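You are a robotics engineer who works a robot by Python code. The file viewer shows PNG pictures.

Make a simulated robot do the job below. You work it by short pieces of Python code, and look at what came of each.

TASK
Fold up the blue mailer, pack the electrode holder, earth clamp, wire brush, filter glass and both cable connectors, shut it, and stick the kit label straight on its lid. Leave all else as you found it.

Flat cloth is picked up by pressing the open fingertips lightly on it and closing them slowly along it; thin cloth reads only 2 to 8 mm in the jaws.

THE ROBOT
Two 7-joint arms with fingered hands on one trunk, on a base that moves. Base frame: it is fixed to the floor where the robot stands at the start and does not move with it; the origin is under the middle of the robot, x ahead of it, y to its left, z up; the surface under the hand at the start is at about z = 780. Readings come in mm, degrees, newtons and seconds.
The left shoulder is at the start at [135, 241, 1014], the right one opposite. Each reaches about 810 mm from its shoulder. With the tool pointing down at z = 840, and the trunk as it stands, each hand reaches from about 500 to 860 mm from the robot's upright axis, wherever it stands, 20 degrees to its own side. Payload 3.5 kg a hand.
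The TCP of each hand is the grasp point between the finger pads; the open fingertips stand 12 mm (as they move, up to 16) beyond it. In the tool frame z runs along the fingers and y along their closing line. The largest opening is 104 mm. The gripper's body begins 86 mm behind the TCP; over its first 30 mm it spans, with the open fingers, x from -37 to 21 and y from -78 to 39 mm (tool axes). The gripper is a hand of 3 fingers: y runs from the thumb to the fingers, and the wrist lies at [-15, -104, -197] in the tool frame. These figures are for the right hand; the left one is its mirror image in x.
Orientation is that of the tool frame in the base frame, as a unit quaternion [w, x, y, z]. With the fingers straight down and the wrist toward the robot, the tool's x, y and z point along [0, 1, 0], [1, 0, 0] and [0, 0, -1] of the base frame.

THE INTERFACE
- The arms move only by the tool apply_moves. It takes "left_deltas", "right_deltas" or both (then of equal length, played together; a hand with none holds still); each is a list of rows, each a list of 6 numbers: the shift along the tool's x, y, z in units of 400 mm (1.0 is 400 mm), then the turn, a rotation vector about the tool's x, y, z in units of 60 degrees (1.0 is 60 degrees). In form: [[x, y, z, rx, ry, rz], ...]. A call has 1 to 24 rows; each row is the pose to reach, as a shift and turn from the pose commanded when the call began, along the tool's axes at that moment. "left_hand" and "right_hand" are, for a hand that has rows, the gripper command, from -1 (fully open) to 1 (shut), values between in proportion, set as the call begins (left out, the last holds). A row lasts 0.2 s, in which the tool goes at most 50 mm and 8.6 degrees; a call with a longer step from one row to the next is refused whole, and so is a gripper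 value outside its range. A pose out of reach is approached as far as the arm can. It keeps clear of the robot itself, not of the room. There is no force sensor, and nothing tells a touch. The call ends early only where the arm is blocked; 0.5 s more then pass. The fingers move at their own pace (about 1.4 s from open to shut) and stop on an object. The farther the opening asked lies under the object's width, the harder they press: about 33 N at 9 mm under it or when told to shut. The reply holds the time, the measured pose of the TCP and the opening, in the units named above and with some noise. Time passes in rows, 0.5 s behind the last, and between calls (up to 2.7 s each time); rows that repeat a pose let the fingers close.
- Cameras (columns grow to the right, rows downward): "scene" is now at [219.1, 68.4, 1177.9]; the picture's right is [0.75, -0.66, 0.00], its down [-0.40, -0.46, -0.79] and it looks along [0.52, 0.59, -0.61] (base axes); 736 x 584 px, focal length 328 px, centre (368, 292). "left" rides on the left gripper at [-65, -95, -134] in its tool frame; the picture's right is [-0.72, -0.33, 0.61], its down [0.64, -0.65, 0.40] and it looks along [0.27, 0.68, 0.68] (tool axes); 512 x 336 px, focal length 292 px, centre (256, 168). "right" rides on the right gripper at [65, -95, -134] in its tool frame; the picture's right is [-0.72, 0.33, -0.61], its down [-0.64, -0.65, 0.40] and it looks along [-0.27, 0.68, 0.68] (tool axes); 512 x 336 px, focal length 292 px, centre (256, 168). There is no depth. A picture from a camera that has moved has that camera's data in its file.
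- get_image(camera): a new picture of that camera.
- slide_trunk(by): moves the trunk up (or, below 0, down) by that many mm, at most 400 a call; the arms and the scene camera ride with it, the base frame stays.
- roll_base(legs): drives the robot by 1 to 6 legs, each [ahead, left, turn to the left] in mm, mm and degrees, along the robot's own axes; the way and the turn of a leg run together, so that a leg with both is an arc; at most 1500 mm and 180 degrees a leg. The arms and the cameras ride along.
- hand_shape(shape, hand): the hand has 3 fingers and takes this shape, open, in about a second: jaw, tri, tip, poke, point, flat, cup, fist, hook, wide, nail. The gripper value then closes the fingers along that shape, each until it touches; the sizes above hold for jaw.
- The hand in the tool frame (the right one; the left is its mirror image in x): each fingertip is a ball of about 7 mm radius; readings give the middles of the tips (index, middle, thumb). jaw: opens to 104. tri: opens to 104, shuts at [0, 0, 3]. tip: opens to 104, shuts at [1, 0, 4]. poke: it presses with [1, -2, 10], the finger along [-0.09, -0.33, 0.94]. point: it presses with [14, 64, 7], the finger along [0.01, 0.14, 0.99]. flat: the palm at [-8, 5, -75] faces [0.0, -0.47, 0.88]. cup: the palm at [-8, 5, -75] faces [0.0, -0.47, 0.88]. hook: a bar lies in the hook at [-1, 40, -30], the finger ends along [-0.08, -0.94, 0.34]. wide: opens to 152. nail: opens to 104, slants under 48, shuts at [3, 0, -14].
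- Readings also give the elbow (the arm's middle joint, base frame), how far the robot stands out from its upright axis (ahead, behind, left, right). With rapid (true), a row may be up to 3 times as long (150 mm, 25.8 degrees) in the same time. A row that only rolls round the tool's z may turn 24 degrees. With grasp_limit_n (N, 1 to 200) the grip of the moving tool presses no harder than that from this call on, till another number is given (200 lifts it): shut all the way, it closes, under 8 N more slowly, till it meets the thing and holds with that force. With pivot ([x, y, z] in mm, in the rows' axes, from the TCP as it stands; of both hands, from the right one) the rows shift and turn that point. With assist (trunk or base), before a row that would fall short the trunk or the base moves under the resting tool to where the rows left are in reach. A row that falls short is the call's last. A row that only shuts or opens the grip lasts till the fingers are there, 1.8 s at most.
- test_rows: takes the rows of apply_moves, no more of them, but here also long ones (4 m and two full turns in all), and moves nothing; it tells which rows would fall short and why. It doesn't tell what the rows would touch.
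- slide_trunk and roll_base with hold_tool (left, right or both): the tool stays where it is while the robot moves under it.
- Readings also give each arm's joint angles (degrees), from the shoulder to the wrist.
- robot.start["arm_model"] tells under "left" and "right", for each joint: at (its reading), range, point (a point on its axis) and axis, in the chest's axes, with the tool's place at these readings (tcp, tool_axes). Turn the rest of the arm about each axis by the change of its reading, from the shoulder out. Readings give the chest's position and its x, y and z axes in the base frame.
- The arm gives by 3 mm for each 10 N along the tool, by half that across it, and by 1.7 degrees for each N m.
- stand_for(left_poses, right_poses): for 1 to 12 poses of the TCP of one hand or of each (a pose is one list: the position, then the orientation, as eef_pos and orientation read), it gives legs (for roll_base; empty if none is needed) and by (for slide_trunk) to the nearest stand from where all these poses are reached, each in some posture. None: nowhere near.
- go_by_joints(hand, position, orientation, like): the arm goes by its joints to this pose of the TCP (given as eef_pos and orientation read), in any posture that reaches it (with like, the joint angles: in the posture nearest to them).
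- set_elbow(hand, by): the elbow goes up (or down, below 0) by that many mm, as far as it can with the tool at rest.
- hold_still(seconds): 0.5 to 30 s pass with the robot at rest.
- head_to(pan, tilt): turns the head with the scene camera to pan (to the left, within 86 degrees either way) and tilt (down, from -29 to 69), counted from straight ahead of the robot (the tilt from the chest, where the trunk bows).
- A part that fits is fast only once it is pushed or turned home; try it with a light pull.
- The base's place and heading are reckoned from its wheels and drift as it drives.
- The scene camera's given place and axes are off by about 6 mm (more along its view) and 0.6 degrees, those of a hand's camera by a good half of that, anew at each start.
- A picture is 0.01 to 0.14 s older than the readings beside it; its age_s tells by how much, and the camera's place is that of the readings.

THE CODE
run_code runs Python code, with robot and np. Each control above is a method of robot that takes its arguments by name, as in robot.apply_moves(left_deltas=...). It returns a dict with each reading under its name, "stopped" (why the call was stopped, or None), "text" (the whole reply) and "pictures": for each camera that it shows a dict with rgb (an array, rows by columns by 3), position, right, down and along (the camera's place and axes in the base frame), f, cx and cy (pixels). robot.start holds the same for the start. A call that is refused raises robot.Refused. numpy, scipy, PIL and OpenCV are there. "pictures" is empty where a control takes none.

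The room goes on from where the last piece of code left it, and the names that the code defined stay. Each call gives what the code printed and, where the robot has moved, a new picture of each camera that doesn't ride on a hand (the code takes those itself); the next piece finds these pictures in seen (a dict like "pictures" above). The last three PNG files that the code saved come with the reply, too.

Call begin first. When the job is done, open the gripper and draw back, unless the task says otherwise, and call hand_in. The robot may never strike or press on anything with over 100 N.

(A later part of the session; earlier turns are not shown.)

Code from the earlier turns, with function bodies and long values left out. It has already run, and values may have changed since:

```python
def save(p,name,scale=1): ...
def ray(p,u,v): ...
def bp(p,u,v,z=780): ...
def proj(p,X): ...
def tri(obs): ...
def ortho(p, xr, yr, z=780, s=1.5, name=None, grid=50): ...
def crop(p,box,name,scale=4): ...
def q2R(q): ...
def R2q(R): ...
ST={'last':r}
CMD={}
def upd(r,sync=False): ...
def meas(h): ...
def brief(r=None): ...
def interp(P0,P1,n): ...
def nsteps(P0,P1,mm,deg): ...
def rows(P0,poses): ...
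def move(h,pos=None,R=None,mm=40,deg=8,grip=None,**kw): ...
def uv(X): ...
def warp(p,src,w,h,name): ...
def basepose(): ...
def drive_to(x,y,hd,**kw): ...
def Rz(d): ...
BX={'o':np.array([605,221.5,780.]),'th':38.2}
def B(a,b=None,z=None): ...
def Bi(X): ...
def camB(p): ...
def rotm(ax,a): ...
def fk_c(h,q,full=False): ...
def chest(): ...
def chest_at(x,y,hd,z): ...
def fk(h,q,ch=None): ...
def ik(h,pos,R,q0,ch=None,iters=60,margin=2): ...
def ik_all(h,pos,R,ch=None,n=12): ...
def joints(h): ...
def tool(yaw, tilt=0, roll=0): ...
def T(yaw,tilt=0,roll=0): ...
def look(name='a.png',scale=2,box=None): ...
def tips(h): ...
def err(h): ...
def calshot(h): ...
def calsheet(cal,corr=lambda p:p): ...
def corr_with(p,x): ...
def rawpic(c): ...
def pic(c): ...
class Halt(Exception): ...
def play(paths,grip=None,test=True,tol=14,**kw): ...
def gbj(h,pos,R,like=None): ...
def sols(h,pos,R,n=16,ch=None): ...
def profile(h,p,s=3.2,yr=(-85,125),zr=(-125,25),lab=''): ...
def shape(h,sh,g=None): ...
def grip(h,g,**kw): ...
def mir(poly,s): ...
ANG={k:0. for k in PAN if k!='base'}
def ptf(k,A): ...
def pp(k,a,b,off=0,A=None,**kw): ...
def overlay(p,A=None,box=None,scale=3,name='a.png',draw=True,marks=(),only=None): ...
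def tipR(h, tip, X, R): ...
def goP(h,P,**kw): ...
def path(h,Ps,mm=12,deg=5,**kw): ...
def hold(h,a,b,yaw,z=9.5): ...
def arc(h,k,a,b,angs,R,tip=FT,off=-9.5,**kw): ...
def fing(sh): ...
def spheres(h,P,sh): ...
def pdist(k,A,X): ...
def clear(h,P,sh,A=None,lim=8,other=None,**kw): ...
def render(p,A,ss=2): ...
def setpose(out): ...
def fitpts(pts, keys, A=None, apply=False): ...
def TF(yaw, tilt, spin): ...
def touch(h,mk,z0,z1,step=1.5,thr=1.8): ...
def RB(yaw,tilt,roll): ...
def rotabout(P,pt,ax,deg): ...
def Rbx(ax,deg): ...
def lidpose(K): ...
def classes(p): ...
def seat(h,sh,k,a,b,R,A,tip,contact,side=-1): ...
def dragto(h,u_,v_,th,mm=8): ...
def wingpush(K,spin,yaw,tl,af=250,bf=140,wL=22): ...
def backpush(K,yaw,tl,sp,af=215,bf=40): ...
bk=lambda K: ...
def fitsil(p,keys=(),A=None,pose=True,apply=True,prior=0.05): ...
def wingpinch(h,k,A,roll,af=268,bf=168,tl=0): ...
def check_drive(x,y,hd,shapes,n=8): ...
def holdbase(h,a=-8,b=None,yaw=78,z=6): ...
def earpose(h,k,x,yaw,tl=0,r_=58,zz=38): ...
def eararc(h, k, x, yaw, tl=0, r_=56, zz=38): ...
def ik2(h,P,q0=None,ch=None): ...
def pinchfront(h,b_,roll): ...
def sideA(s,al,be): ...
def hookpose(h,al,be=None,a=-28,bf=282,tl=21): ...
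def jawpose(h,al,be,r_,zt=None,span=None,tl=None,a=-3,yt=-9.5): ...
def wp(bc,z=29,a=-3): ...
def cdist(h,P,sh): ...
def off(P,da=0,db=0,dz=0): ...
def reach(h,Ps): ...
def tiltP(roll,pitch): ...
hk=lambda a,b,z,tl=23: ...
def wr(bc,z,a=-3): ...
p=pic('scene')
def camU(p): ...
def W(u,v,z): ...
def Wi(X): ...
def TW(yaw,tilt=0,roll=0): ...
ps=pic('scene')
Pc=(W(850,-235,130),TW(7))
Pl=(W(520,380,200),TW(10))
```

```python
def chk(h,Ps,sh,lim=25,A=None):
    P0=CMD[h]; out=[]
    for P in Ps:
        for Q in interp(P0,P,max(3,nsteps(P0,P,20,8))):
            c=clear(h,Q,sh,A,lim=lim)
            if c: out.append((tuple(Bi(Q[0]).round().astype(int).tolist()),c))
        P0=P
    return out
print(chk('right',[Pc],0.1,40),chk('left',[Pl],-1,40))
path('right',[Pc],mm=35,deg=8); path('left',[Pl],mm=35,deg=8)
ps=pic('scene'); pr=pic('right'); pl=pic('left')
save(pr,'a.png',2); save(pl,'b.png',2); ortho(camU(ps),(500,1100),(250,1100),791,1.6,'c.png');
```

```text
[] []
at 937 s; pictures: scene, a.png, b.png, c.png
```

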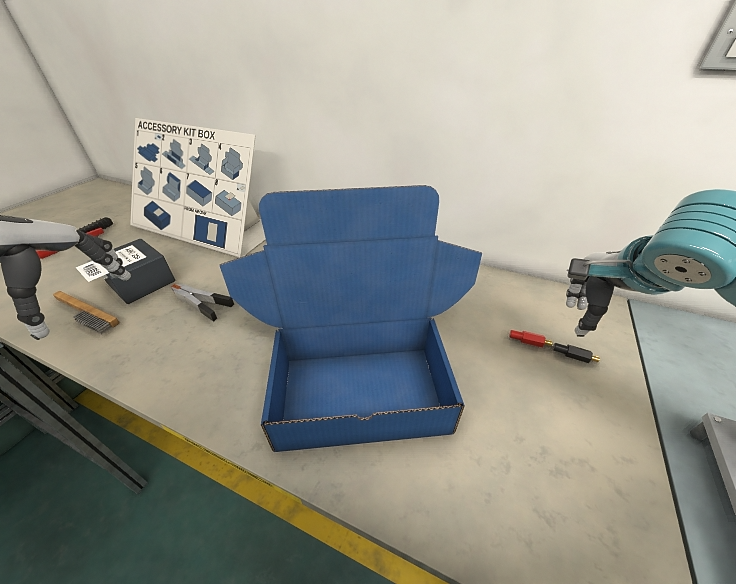

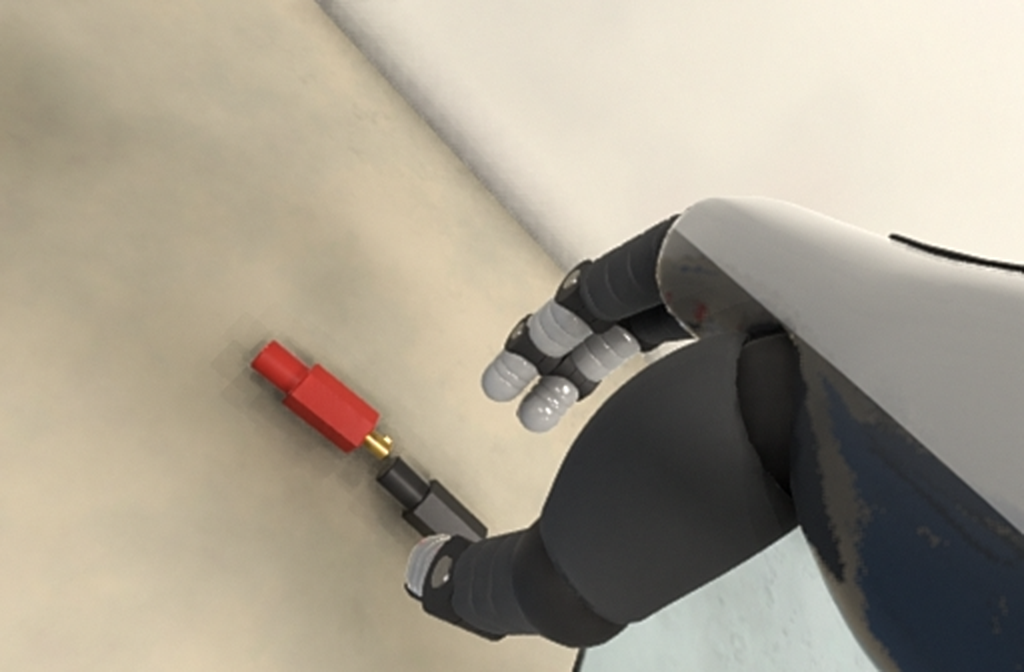

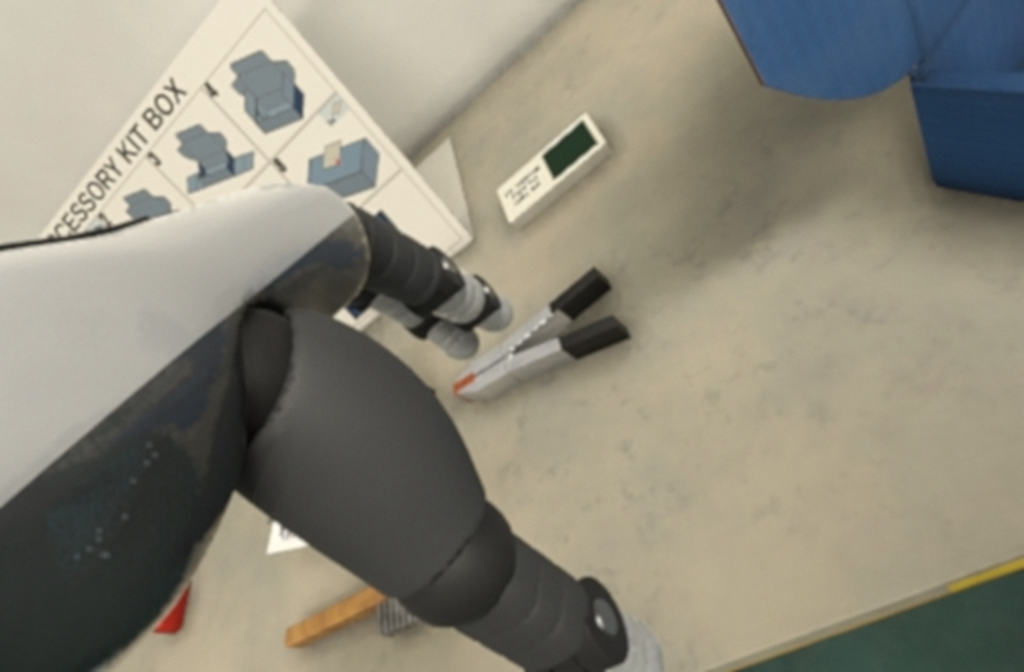

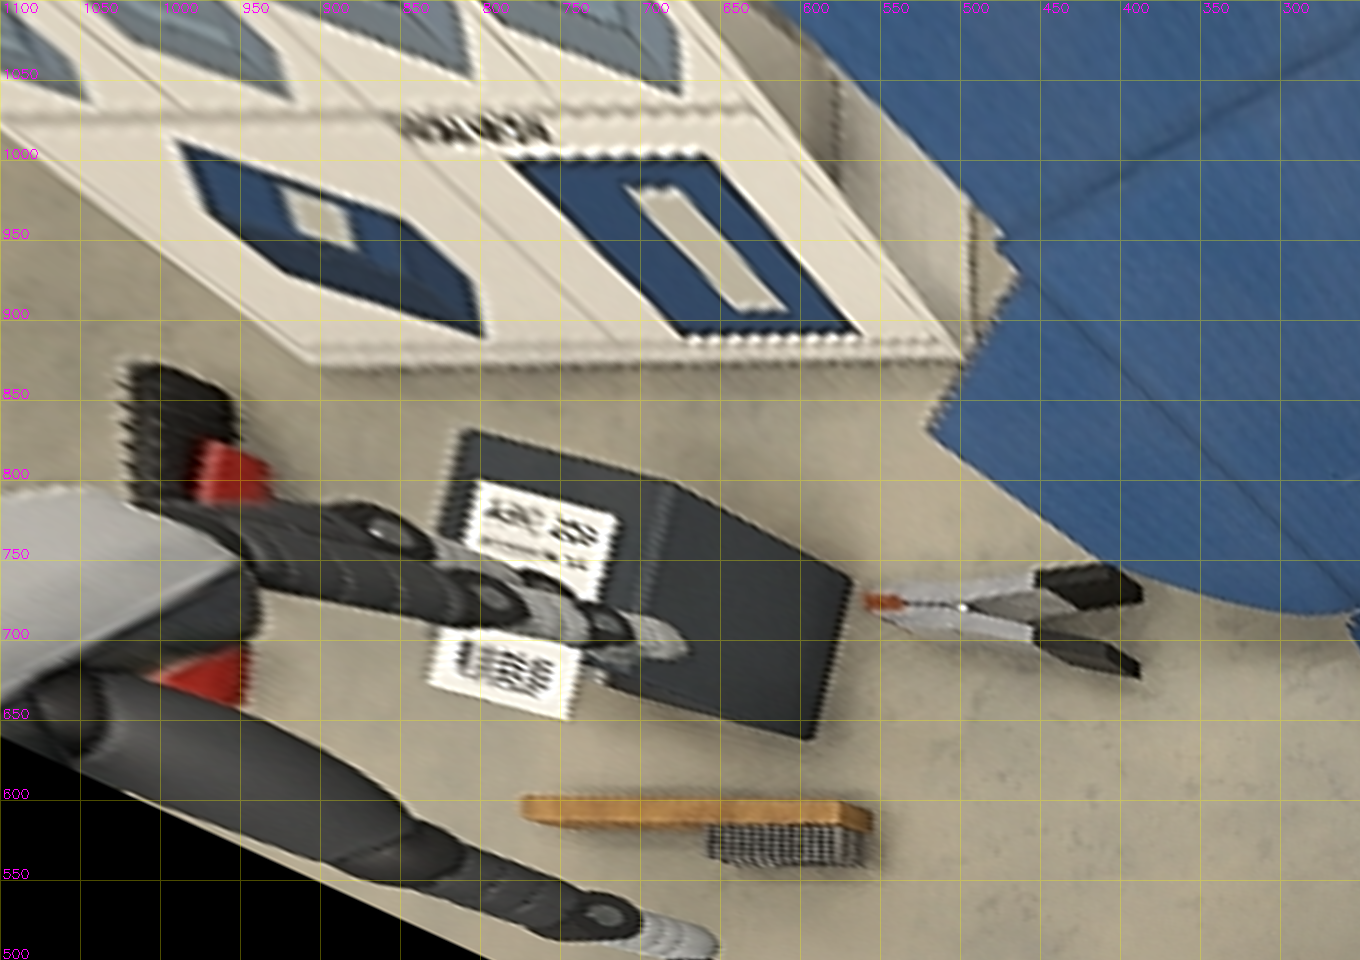

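```python
ortho(camU(pl),(620,980),(280,600),798,3,'a.png',grid=20); ortho(camU(pr),(840,960),(-330,-130),791,6,'b.png',grid=10); crop(pl,(215,45,330,210),'c.png',7)
```

```text
at 937 s; pictures: a.png, b.png, c.png
```

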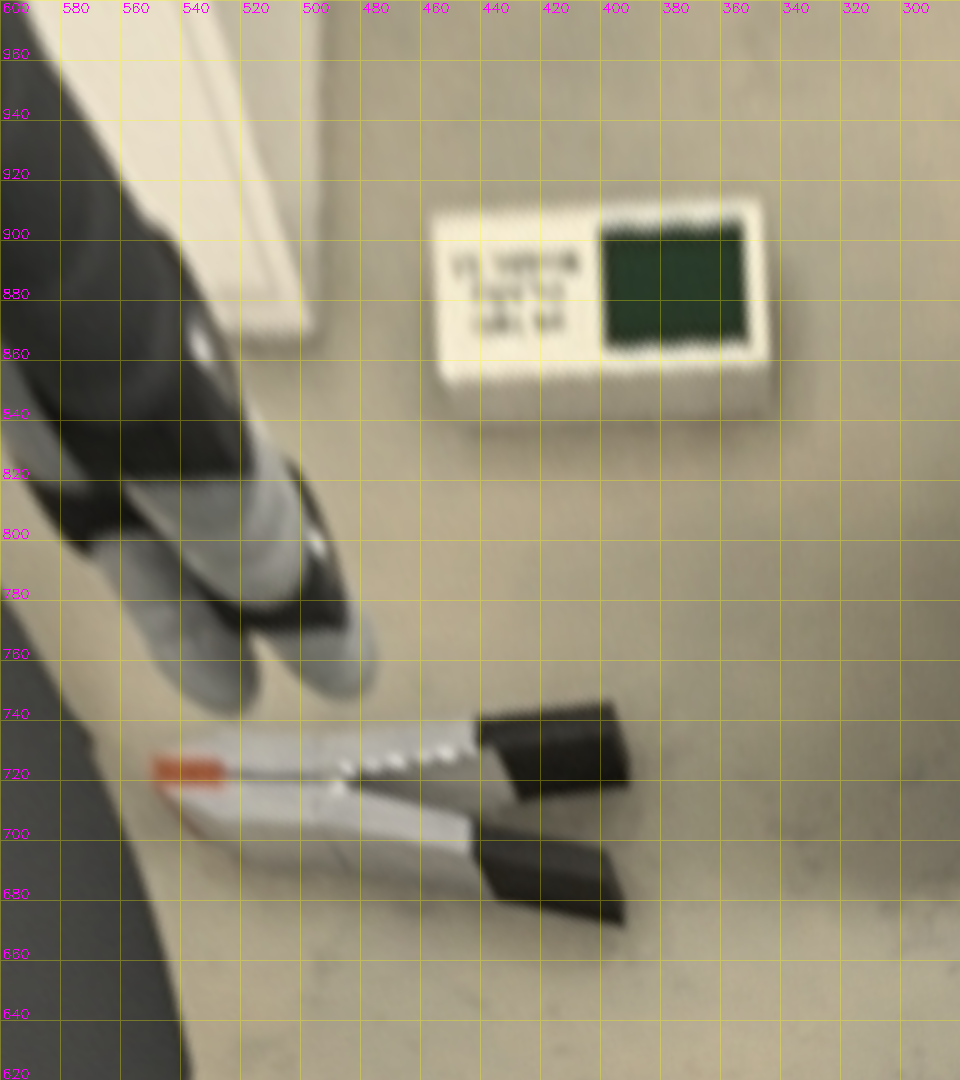

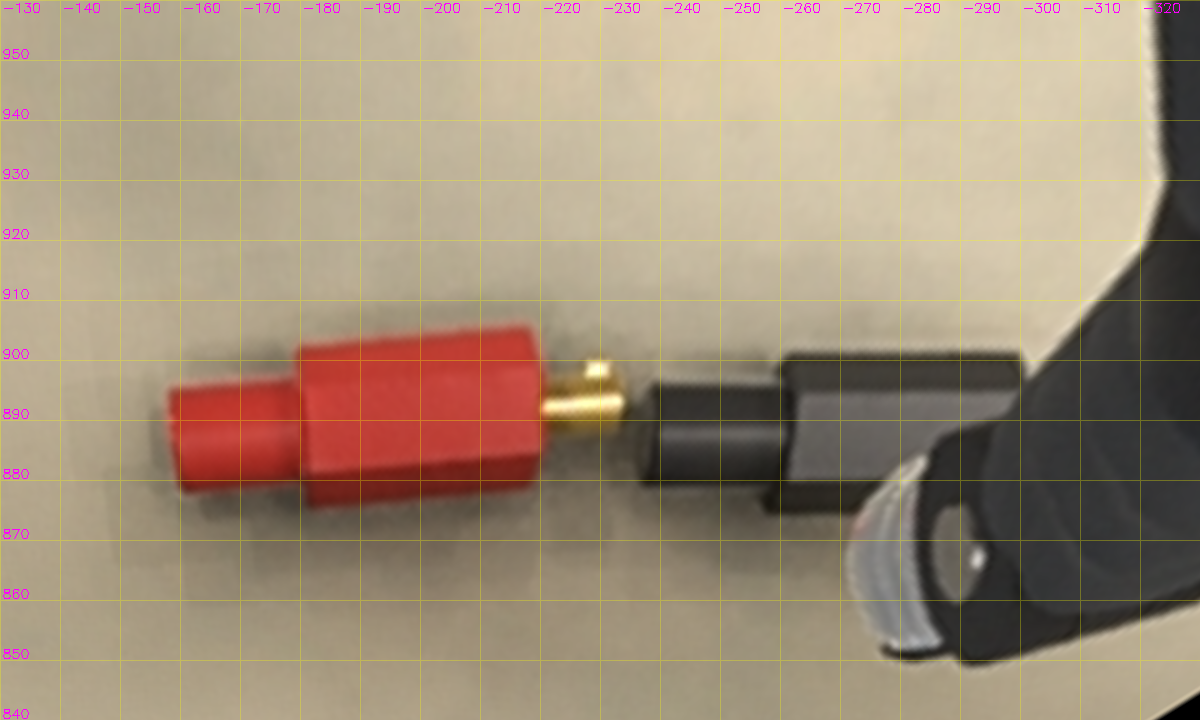

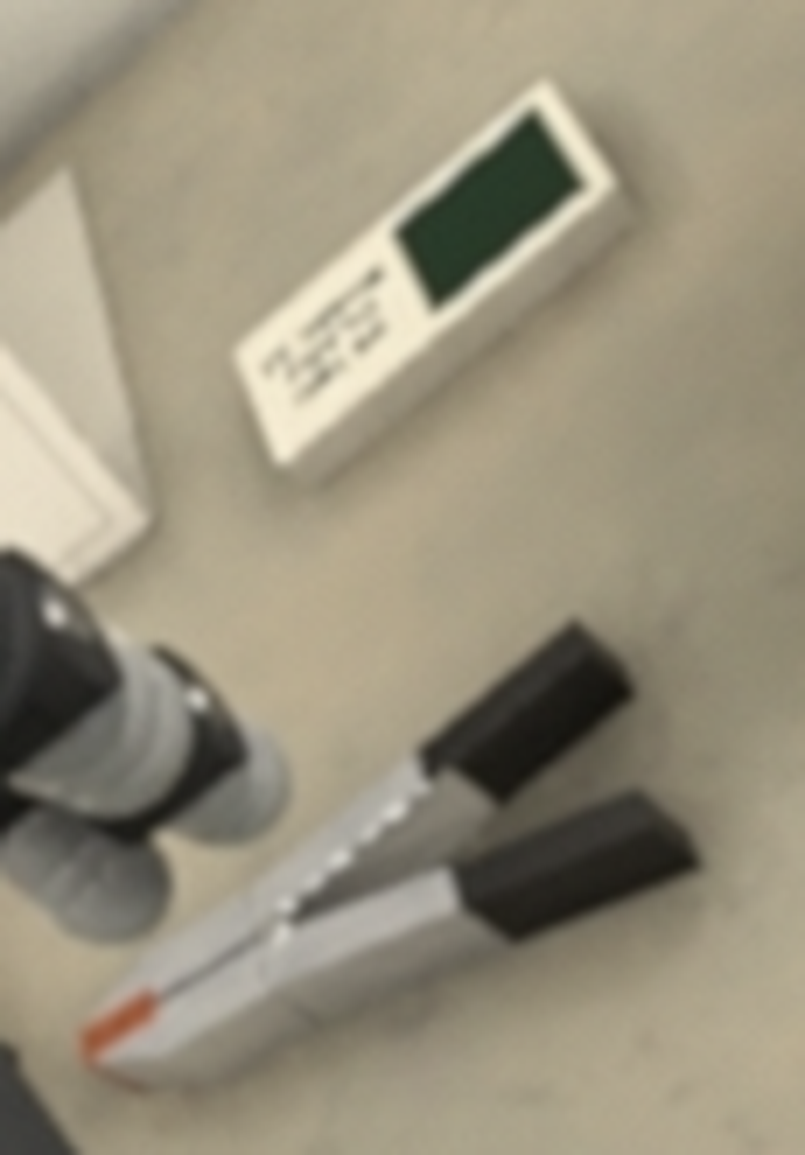

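```python
ps=pic('scene'); ortho(camU(ps),(840,960),(-330,-130),791,6,'a.png',grid=10)
Gr=(W(891,-199,14.5),TW(5)); Gk=(W(889,-279,14.5),TW(0))
Dr=(B(3,58,19),T(0)); Dk=(B(3,-58,19),T(0))
up=lambda P,z: (np.r_[P[0][:2],780.+z],P[1])
for G,D in ((Gr,Dr),(Gk,Dk)):
    mid=(B(-10,-190,135),T(0))
    print(reach('right',[up(G,60),G,up(G,130),mid,up(D,135),D]),'|',clear('right',D,0.35,lim=25),'|',chk('right',[up(G,130),mid,up(D,135)],0.5,20))
```

```text
ok | base:midT:6 table:midT:8 | []
ok | base:midT:6 table:midT:8 | []
at 941 s; pictures: scene, a.png
```

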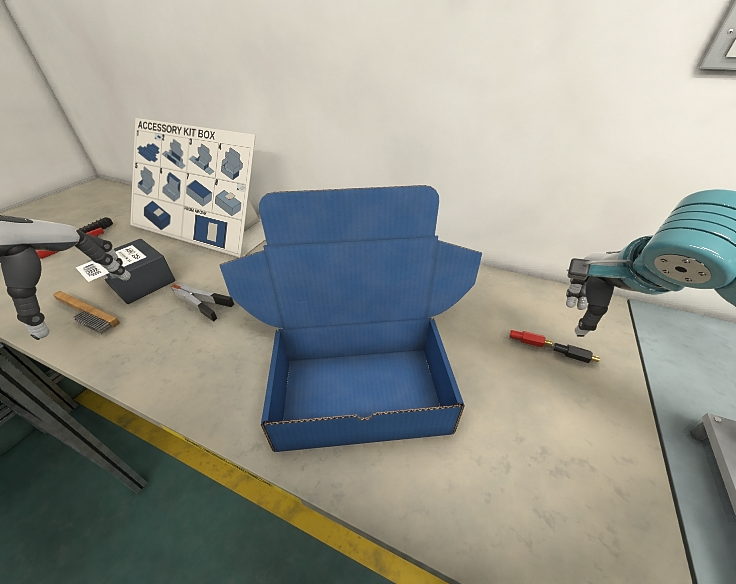

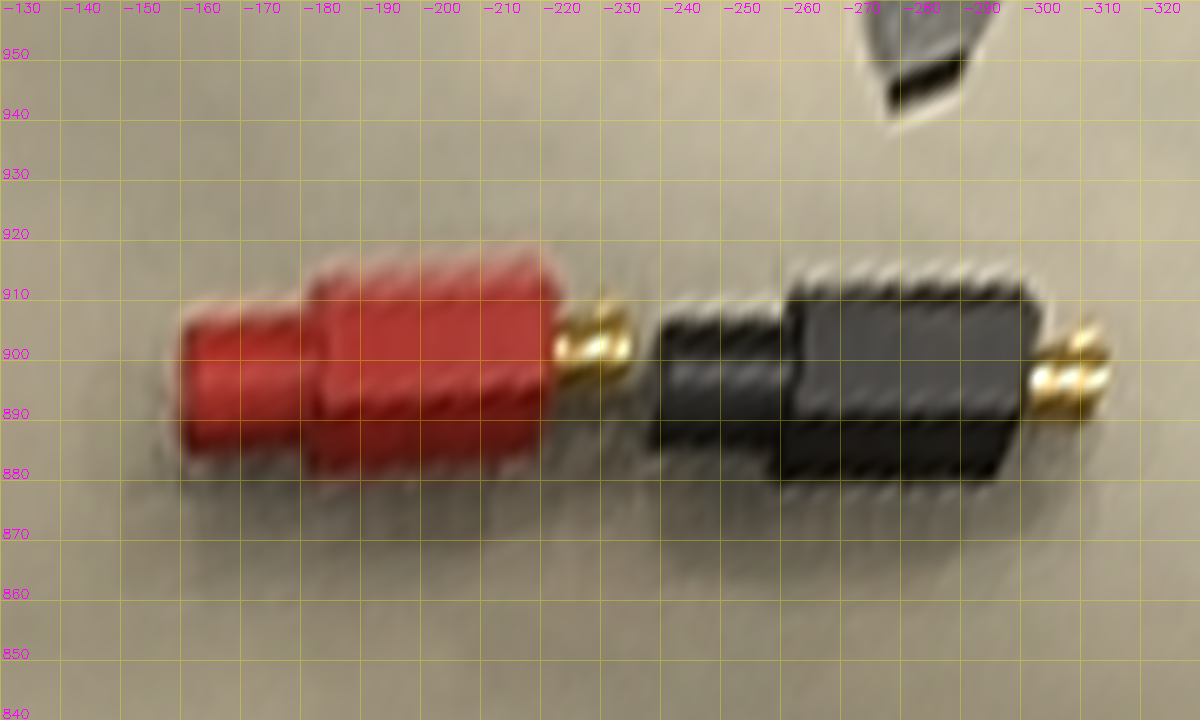

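```python
Gr=(W(893,-199,14.5),TW(5))
path('right',[up(Gr,45)],mm=25,grip={'right':-0.1})
pr=pic('right'); save(pr,'a.png',2); ortho(camU(pr),(840,960),(-330,-130),791,6,'b.png',grid=10)
print([Wi(B(t)).round(1) for t in tips('right')])
```

```text
[array([ 928.3, -189.4,   41. ]), array([ 929.8, -206.6,   41.4]), array([ 857.5, -202.2,   41.3])]
at 946 s; pictures: scene, a.png, b.png
```

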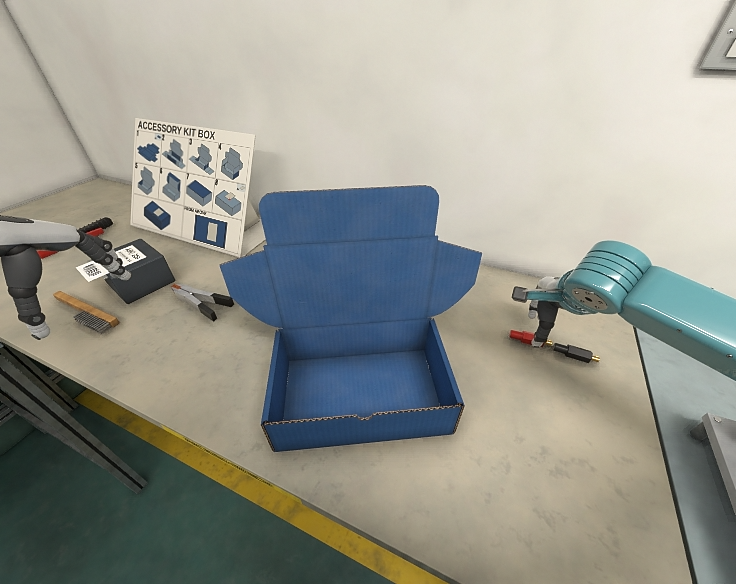

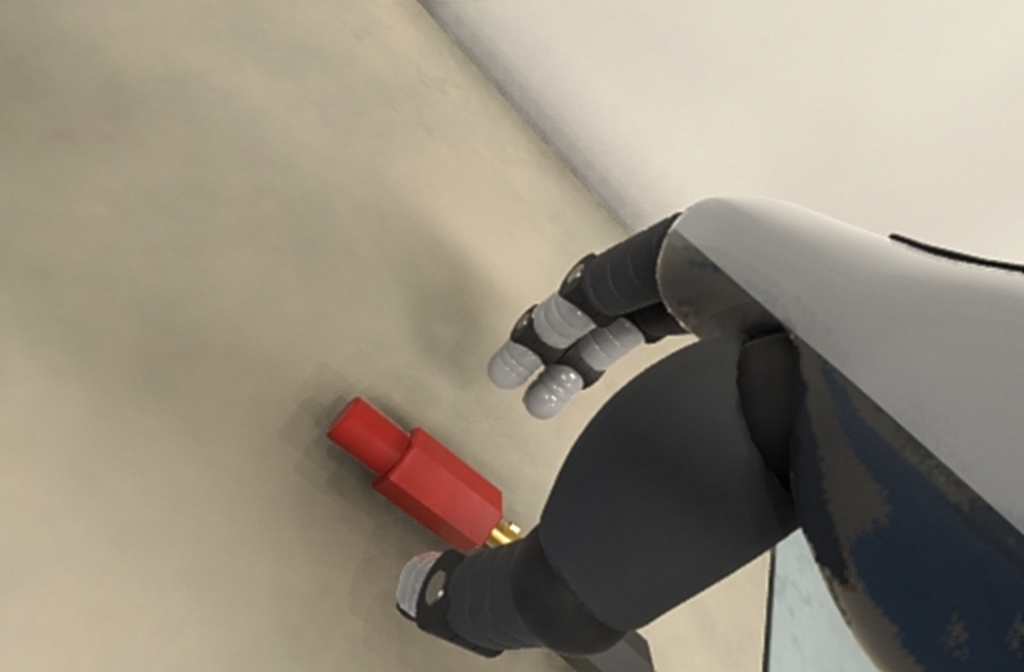

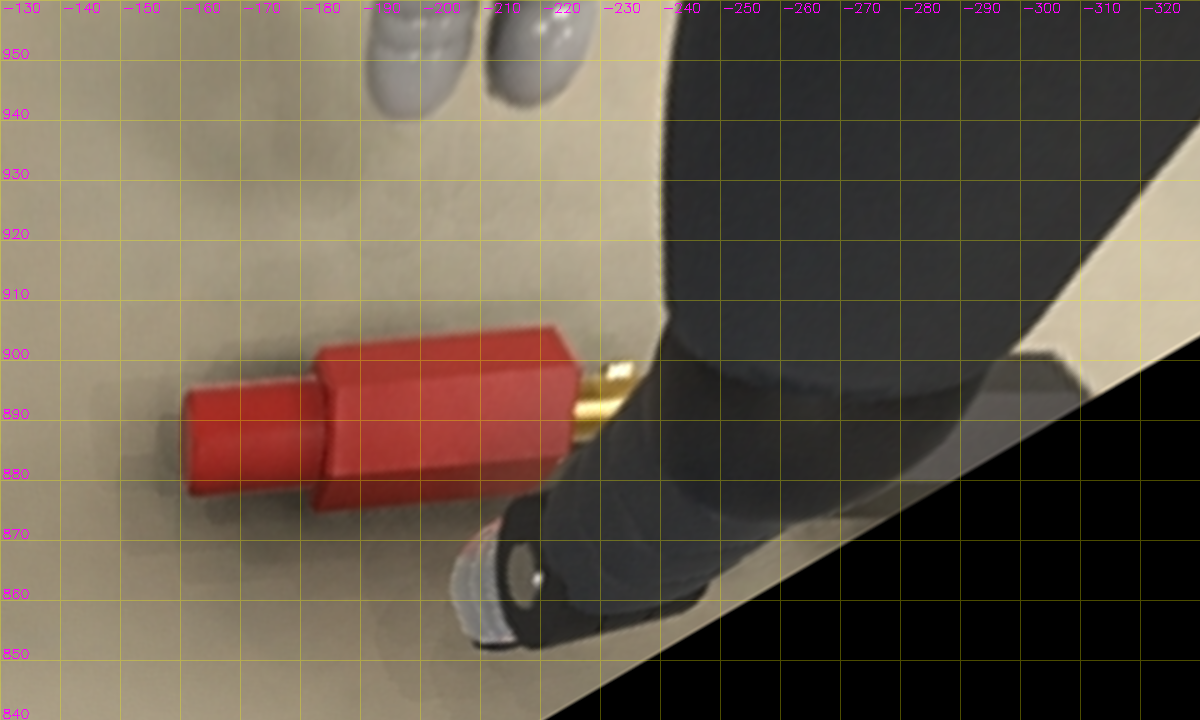

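```python
Gr=(W(890,-200,15),TW(5))
path('right',[up(Gr,35),Gr],mm=10); grip('right',1,grasp_limit_n=15); upd(robot.hold_still(seconds=0.5)); print(ST['last']['right_gripper_width'],err('right'))
path('right',[up(Gr,40)],mm=8); path('right',[up(Gr,130)],mm=30); print(ST['last']['right_gripper_width'])
save(pic('right'),'a.png',2)
```

```text
19.0 (array([ 0.1,  1.4, -0.1]), array([-0.1, -0.1, -0.1]))
18.8
at 957 s; pictures: scene, a.png
```

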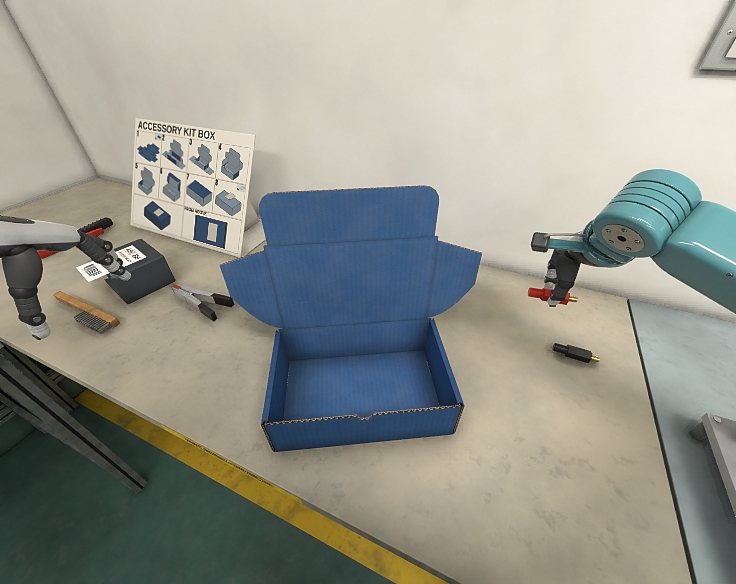

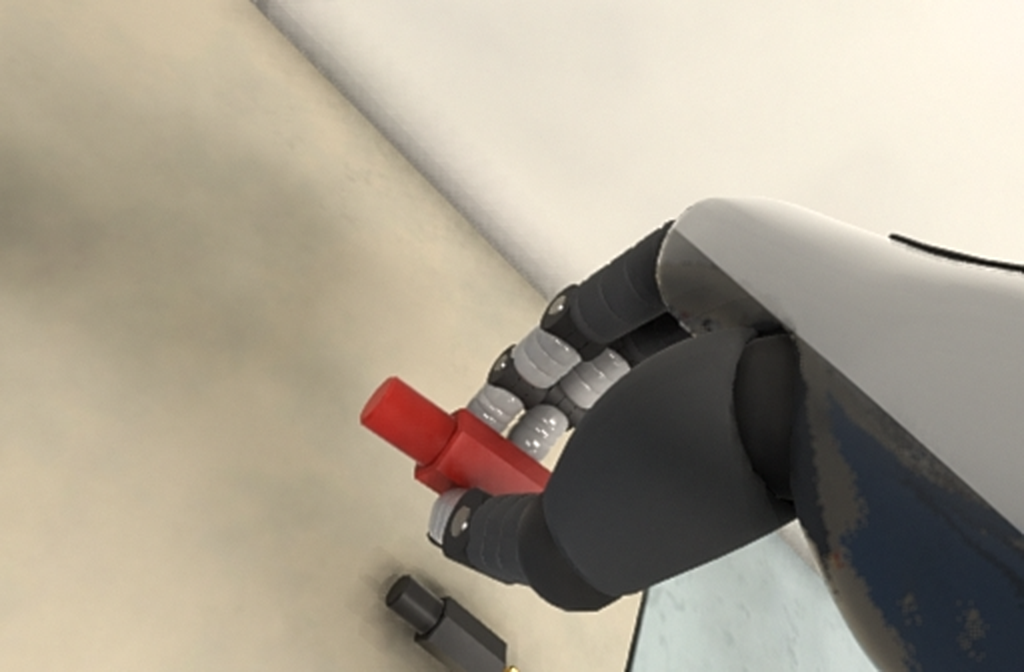

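```python
Dr=(B(3,58,20),T(0)); mid=(B(-10,-190,135),T(0))
path('right',[mid,up(Dr,135)],mm=30,deg=6); path('right',[up(Dr,40)],mm=20); path('right',[Dr],mm=7); print(err('right'))
grip('right',0.2); path('right',[up(Dr,50)],mm=10); path('right',[up(Dr,135)],mm=30)
save(pic('right'),'a.png',2)
Gk=(W(888,-280,15),TW(0))
path('right',[mid,up(Gk,130),up(Gk,45)],mm=35,deg=8,grip={'right':-0.1})
pr=pic('right'); ortho(camU(pr),(840,960),(-360,-180),791,6,'b.png',grid=10)
```

```text
(array([-0.4,  0.4,  0.8]), array([ 0. , -0.1,  0.1]))
at 978 s; pictures: scene, a.png, b.png
```

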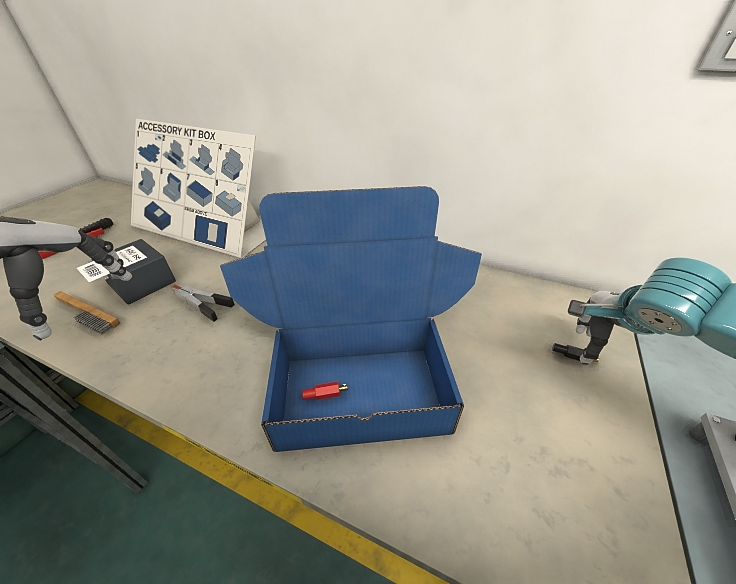

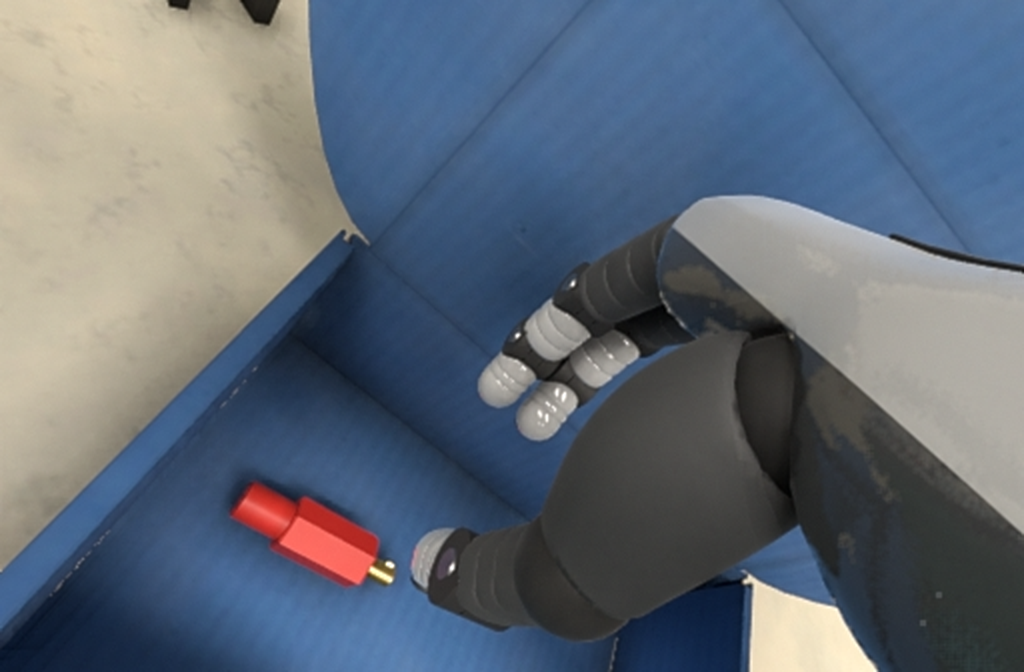

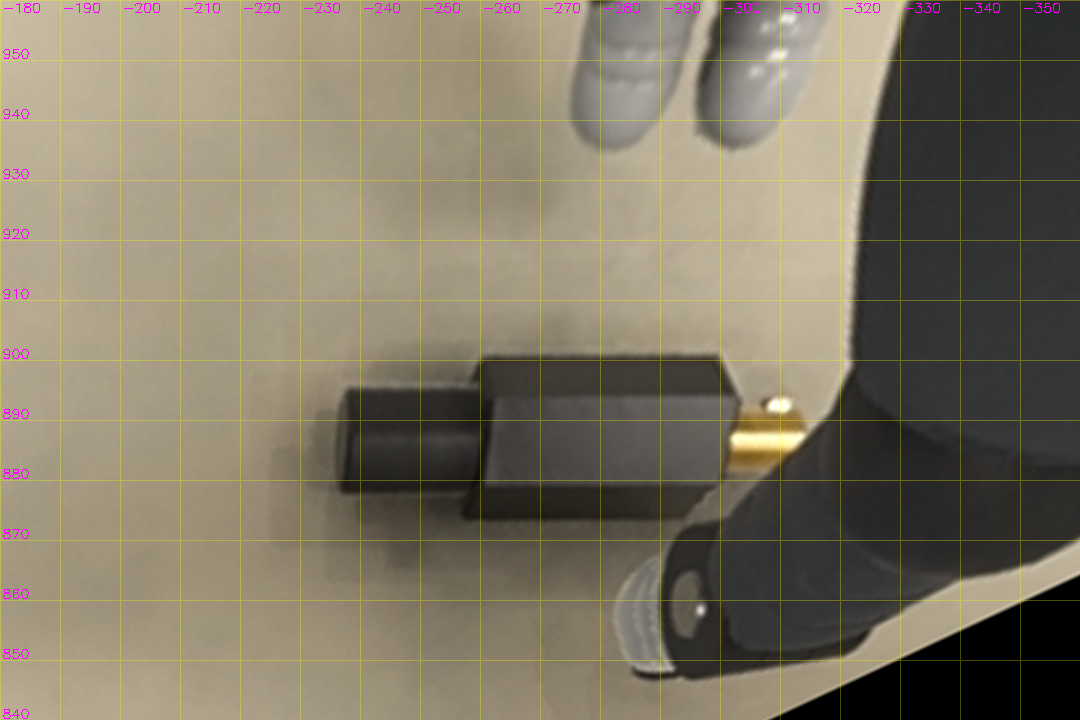

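```python
Gk=(W(887,-278,15),TW(0)); Dk=(B(5,-62,19.5),T(0))
path('right',[up(Gk,35),Gk],mm=10); grip('right',1,grasp_limit_n=15); upd(robot.hold_still(seconds=0.5)); print(ST['last']['right_gripper_width'],err('right'))
path('right',[up(Gk,40)],mm=8); path('right',[up(Gk,130)],mm=30); w=ST['last']['right_gripper_width']; print(w); assert w>15
path('right',[mid,up(Dk,135)],mm=30,deg=6); path('right',[up(Dk,40)],mm=20); path('right',[Dk],mm=7); print(err('right'),ST['last']['right_gripper_width'])
grip('right',0.2); path('right',[up(Dk,50)],mm=10); path('right',[up(Dk,135),(B(-60,-190,200),T(0))],mm=30)
ps=pic('scene'); ortho(camB(ps),(-100,100),(-150,150),14,4,'a.png',grid=20);
```

```text
17.9 (array([ 1.3, -0. , -0.6]), array([ 0. , -0.1,  0.1]))
17.9
(array([ 0.3,  1.1, -0.1]), array([ 0.1, -0.1, -0. ])) 16.6
at 1004 s; pictures: scene, a.png
```

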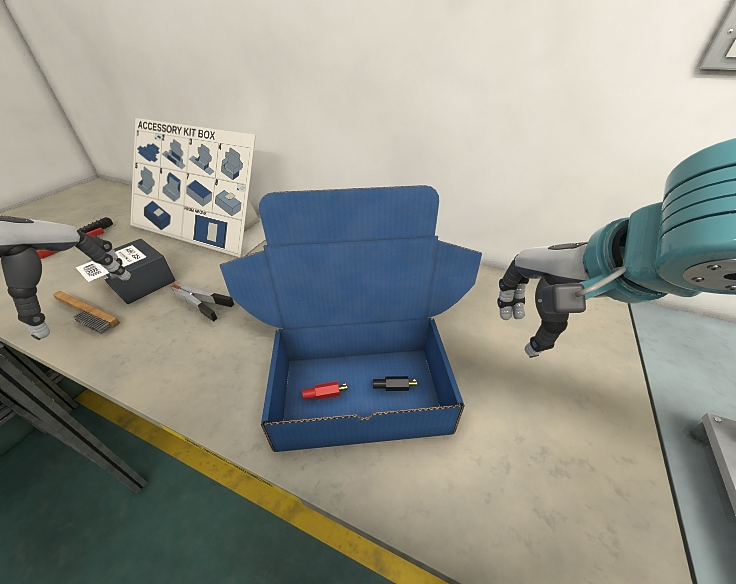

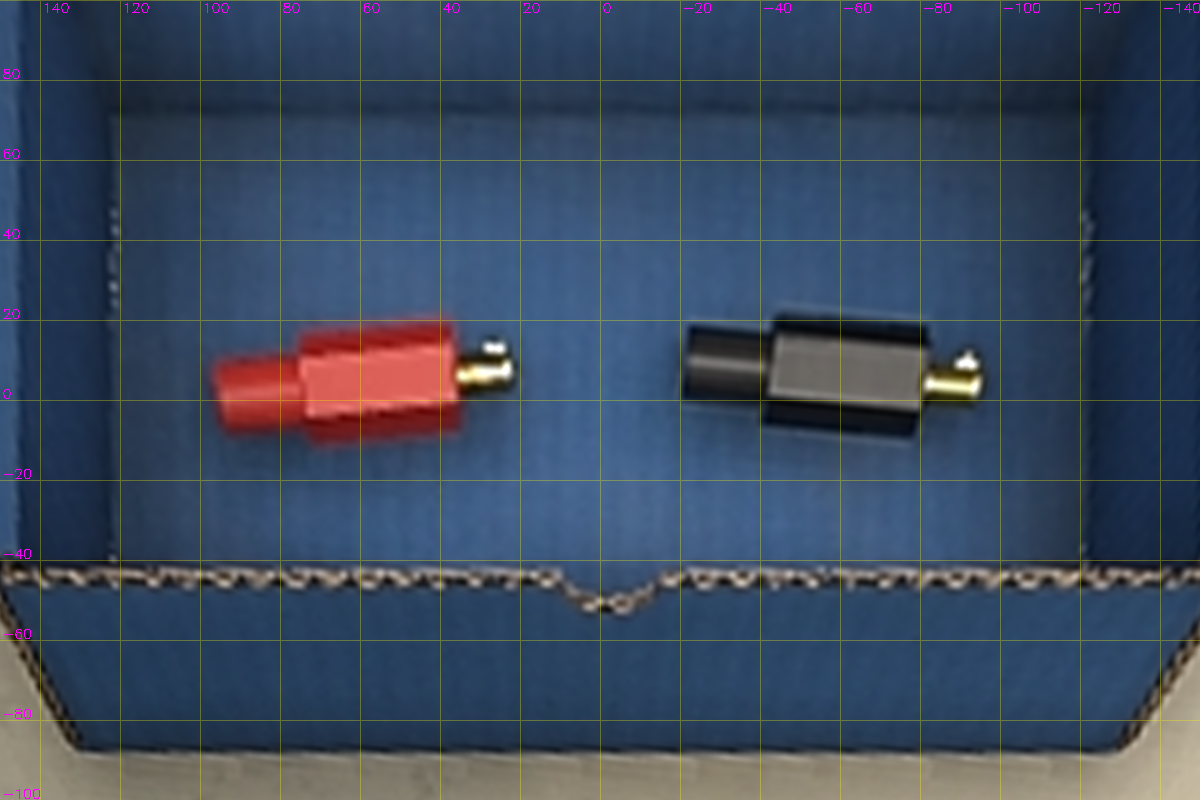

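```python
upd(robot.head_to(pan=65,tilt=35)); p1=pic('scene'); save(p1,'a.png',2)
print(Wi(ST['last']['left_elbow']).round(),Wi(ST['last']['right_elbow']).round(),ST['last']['stands out'])
```

```text
[148. 374. 311.] [ 672. -471.  298.] [600.0, 240.0, 599.0, 527.0]
at 1009 s; pictures: scene, a.png
```

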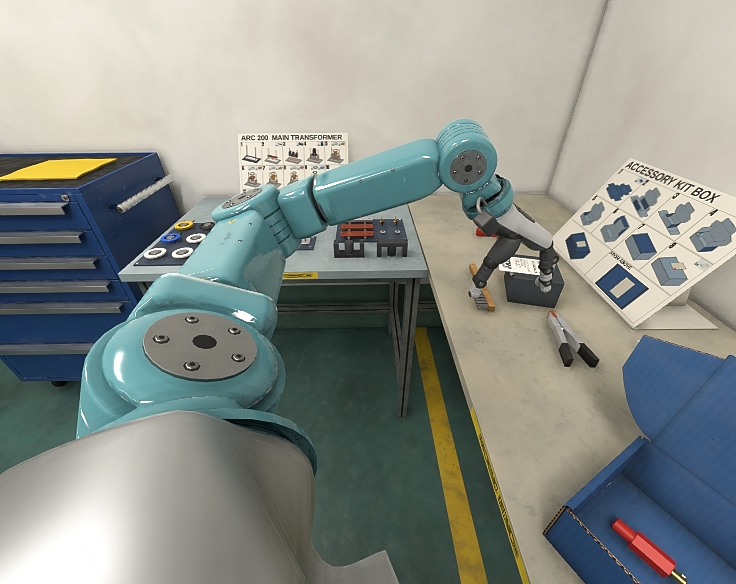

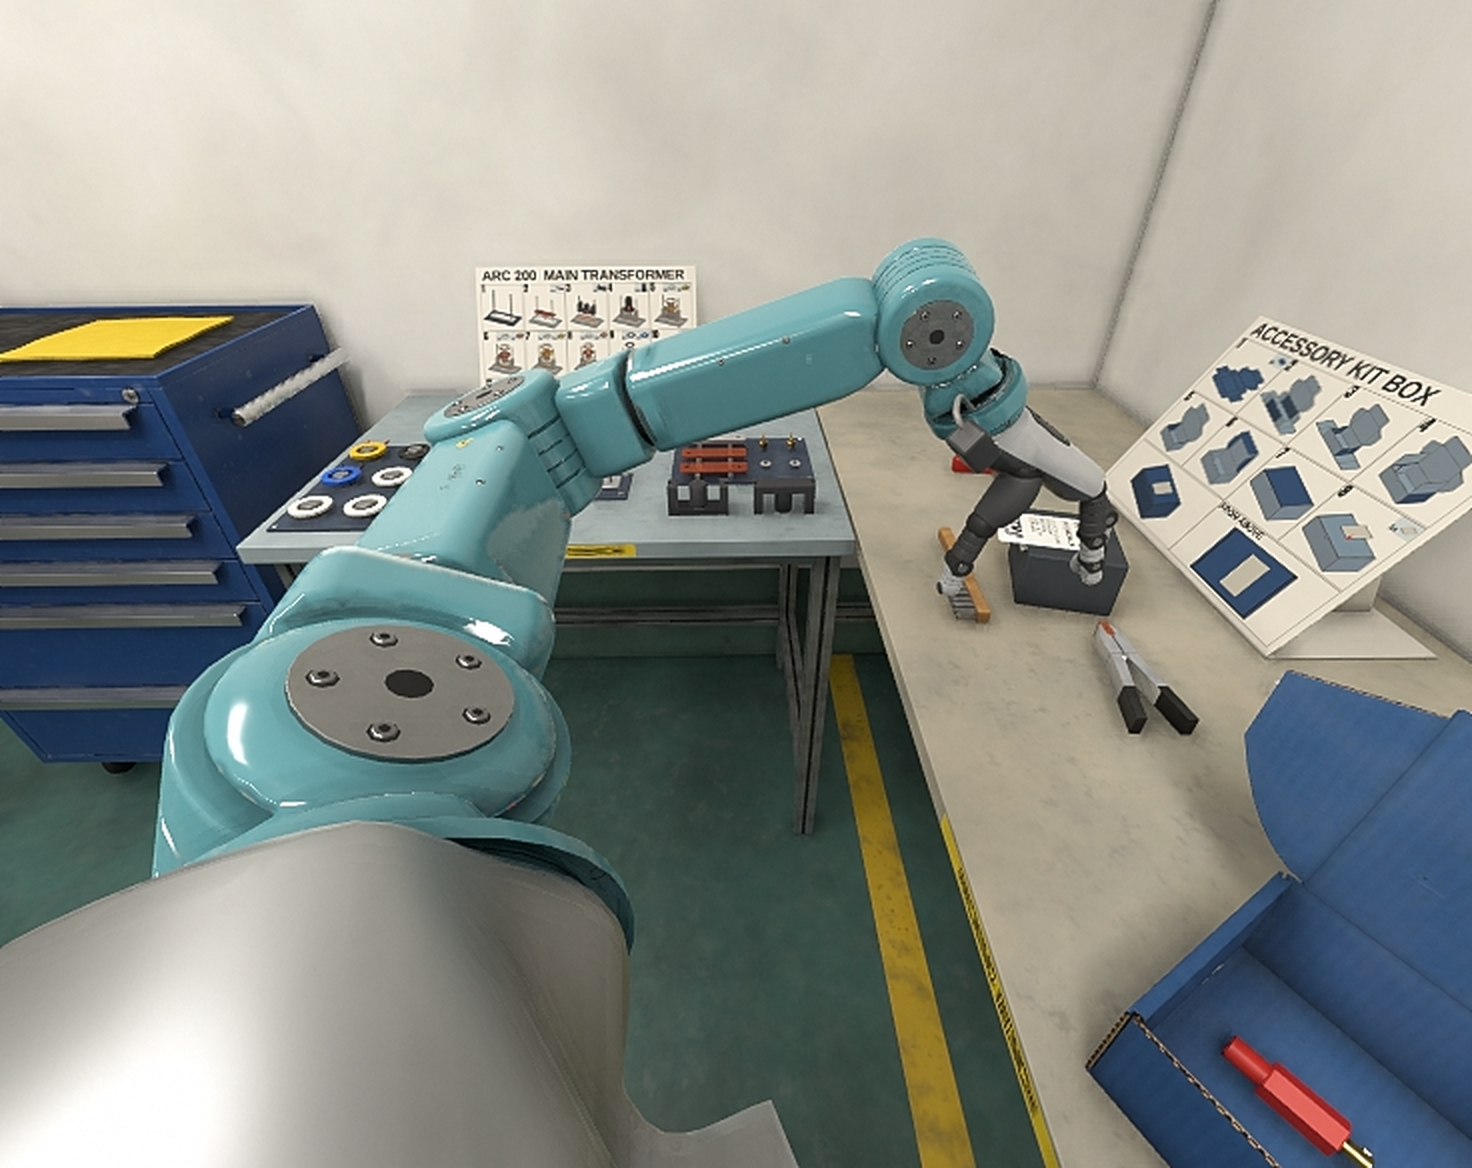

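```python
upd(robot.head_to(pan=0,tilt=40))
r=upd(robot.roll_base(legs=[[-120,30,0]]),True); print(r['stopped'],basepose())
def rel(ah,lf,z,yaw=0,tilt=0):
    b,h=basepose(); hd=np.degrees(h); return (b+Rz(hd)@np.array([ah,lf,780.+z]),tool(hd+yaw,tilt))
PL=rel(480,250,200,-15); PR=rel(480,-200,200,15)
print(chk('left',[PL],-1,50),chk('right',[PR],0.2,50),reach('left',[PL]),reach('right',[PR]))
path('left',[PL],mm=35,deg=8); path('right',[PR],mm=35,deg=8)
print(Wi(basepose()[0]).round(),ST['last']['stands out'],joints('left'),joints('right'))
X=W(80,-100,0); print(check_drive(X[0],X[1],23.7,{'left':-1,'right':0.2}))
```

```text
None (array([ 157.1, -156.1,    0. ]), np.float64(0.8482300164692442))
[] [] ok ok
[  81. -206. -780.] [556.0, 240.0, 578.0, 551.0] [ 79.3  65.4 -47.6 130.2  70.1 -86.1  43.3] [ 87.9  57.1 -57.5 131.1  66.9 -88.7  52.6]
set()
at 1020 s; pictures: scene
```

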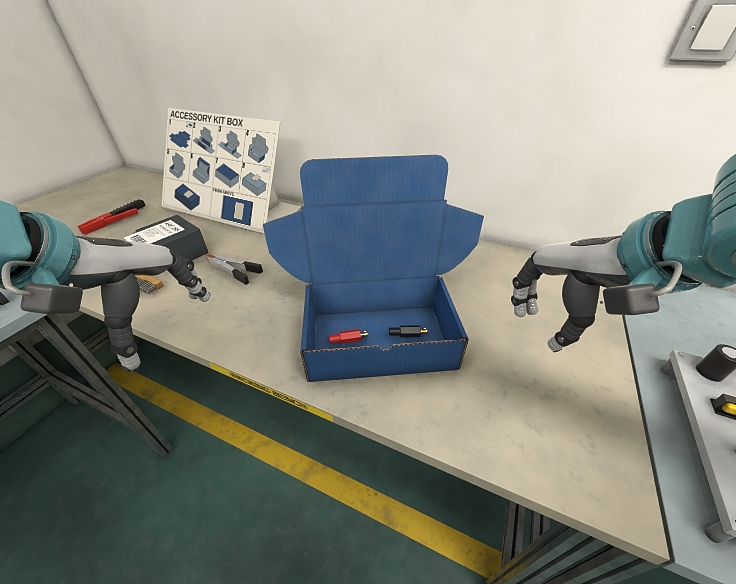

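```python
X=W(50,-120,0); print(check_drive(X[0],X[1],23.7,{'left':-1,'right':0.2})); drive_to(X[0],X[1],23.7)
X=W(50,370,0); c=check_drive(X[0],X[1],23.7,{'left':-1,'right':0.2},n=20); print(c)
if not c: drive_to(X[0],X[1],23.7)
print(Wi(basepose()[0]).round(),np.degrees(basepose()[1]))
upd(robot.head_to(pan=35,tilt=38)); ps=pic('scene'); save(ps,'a.png',2)
```

```text
set()
{'left wL:midM:46', 'left wL:midM:43'}
[  52. -121. -780.] 23.5
at 1028 s; pictures: scene, a.png
```

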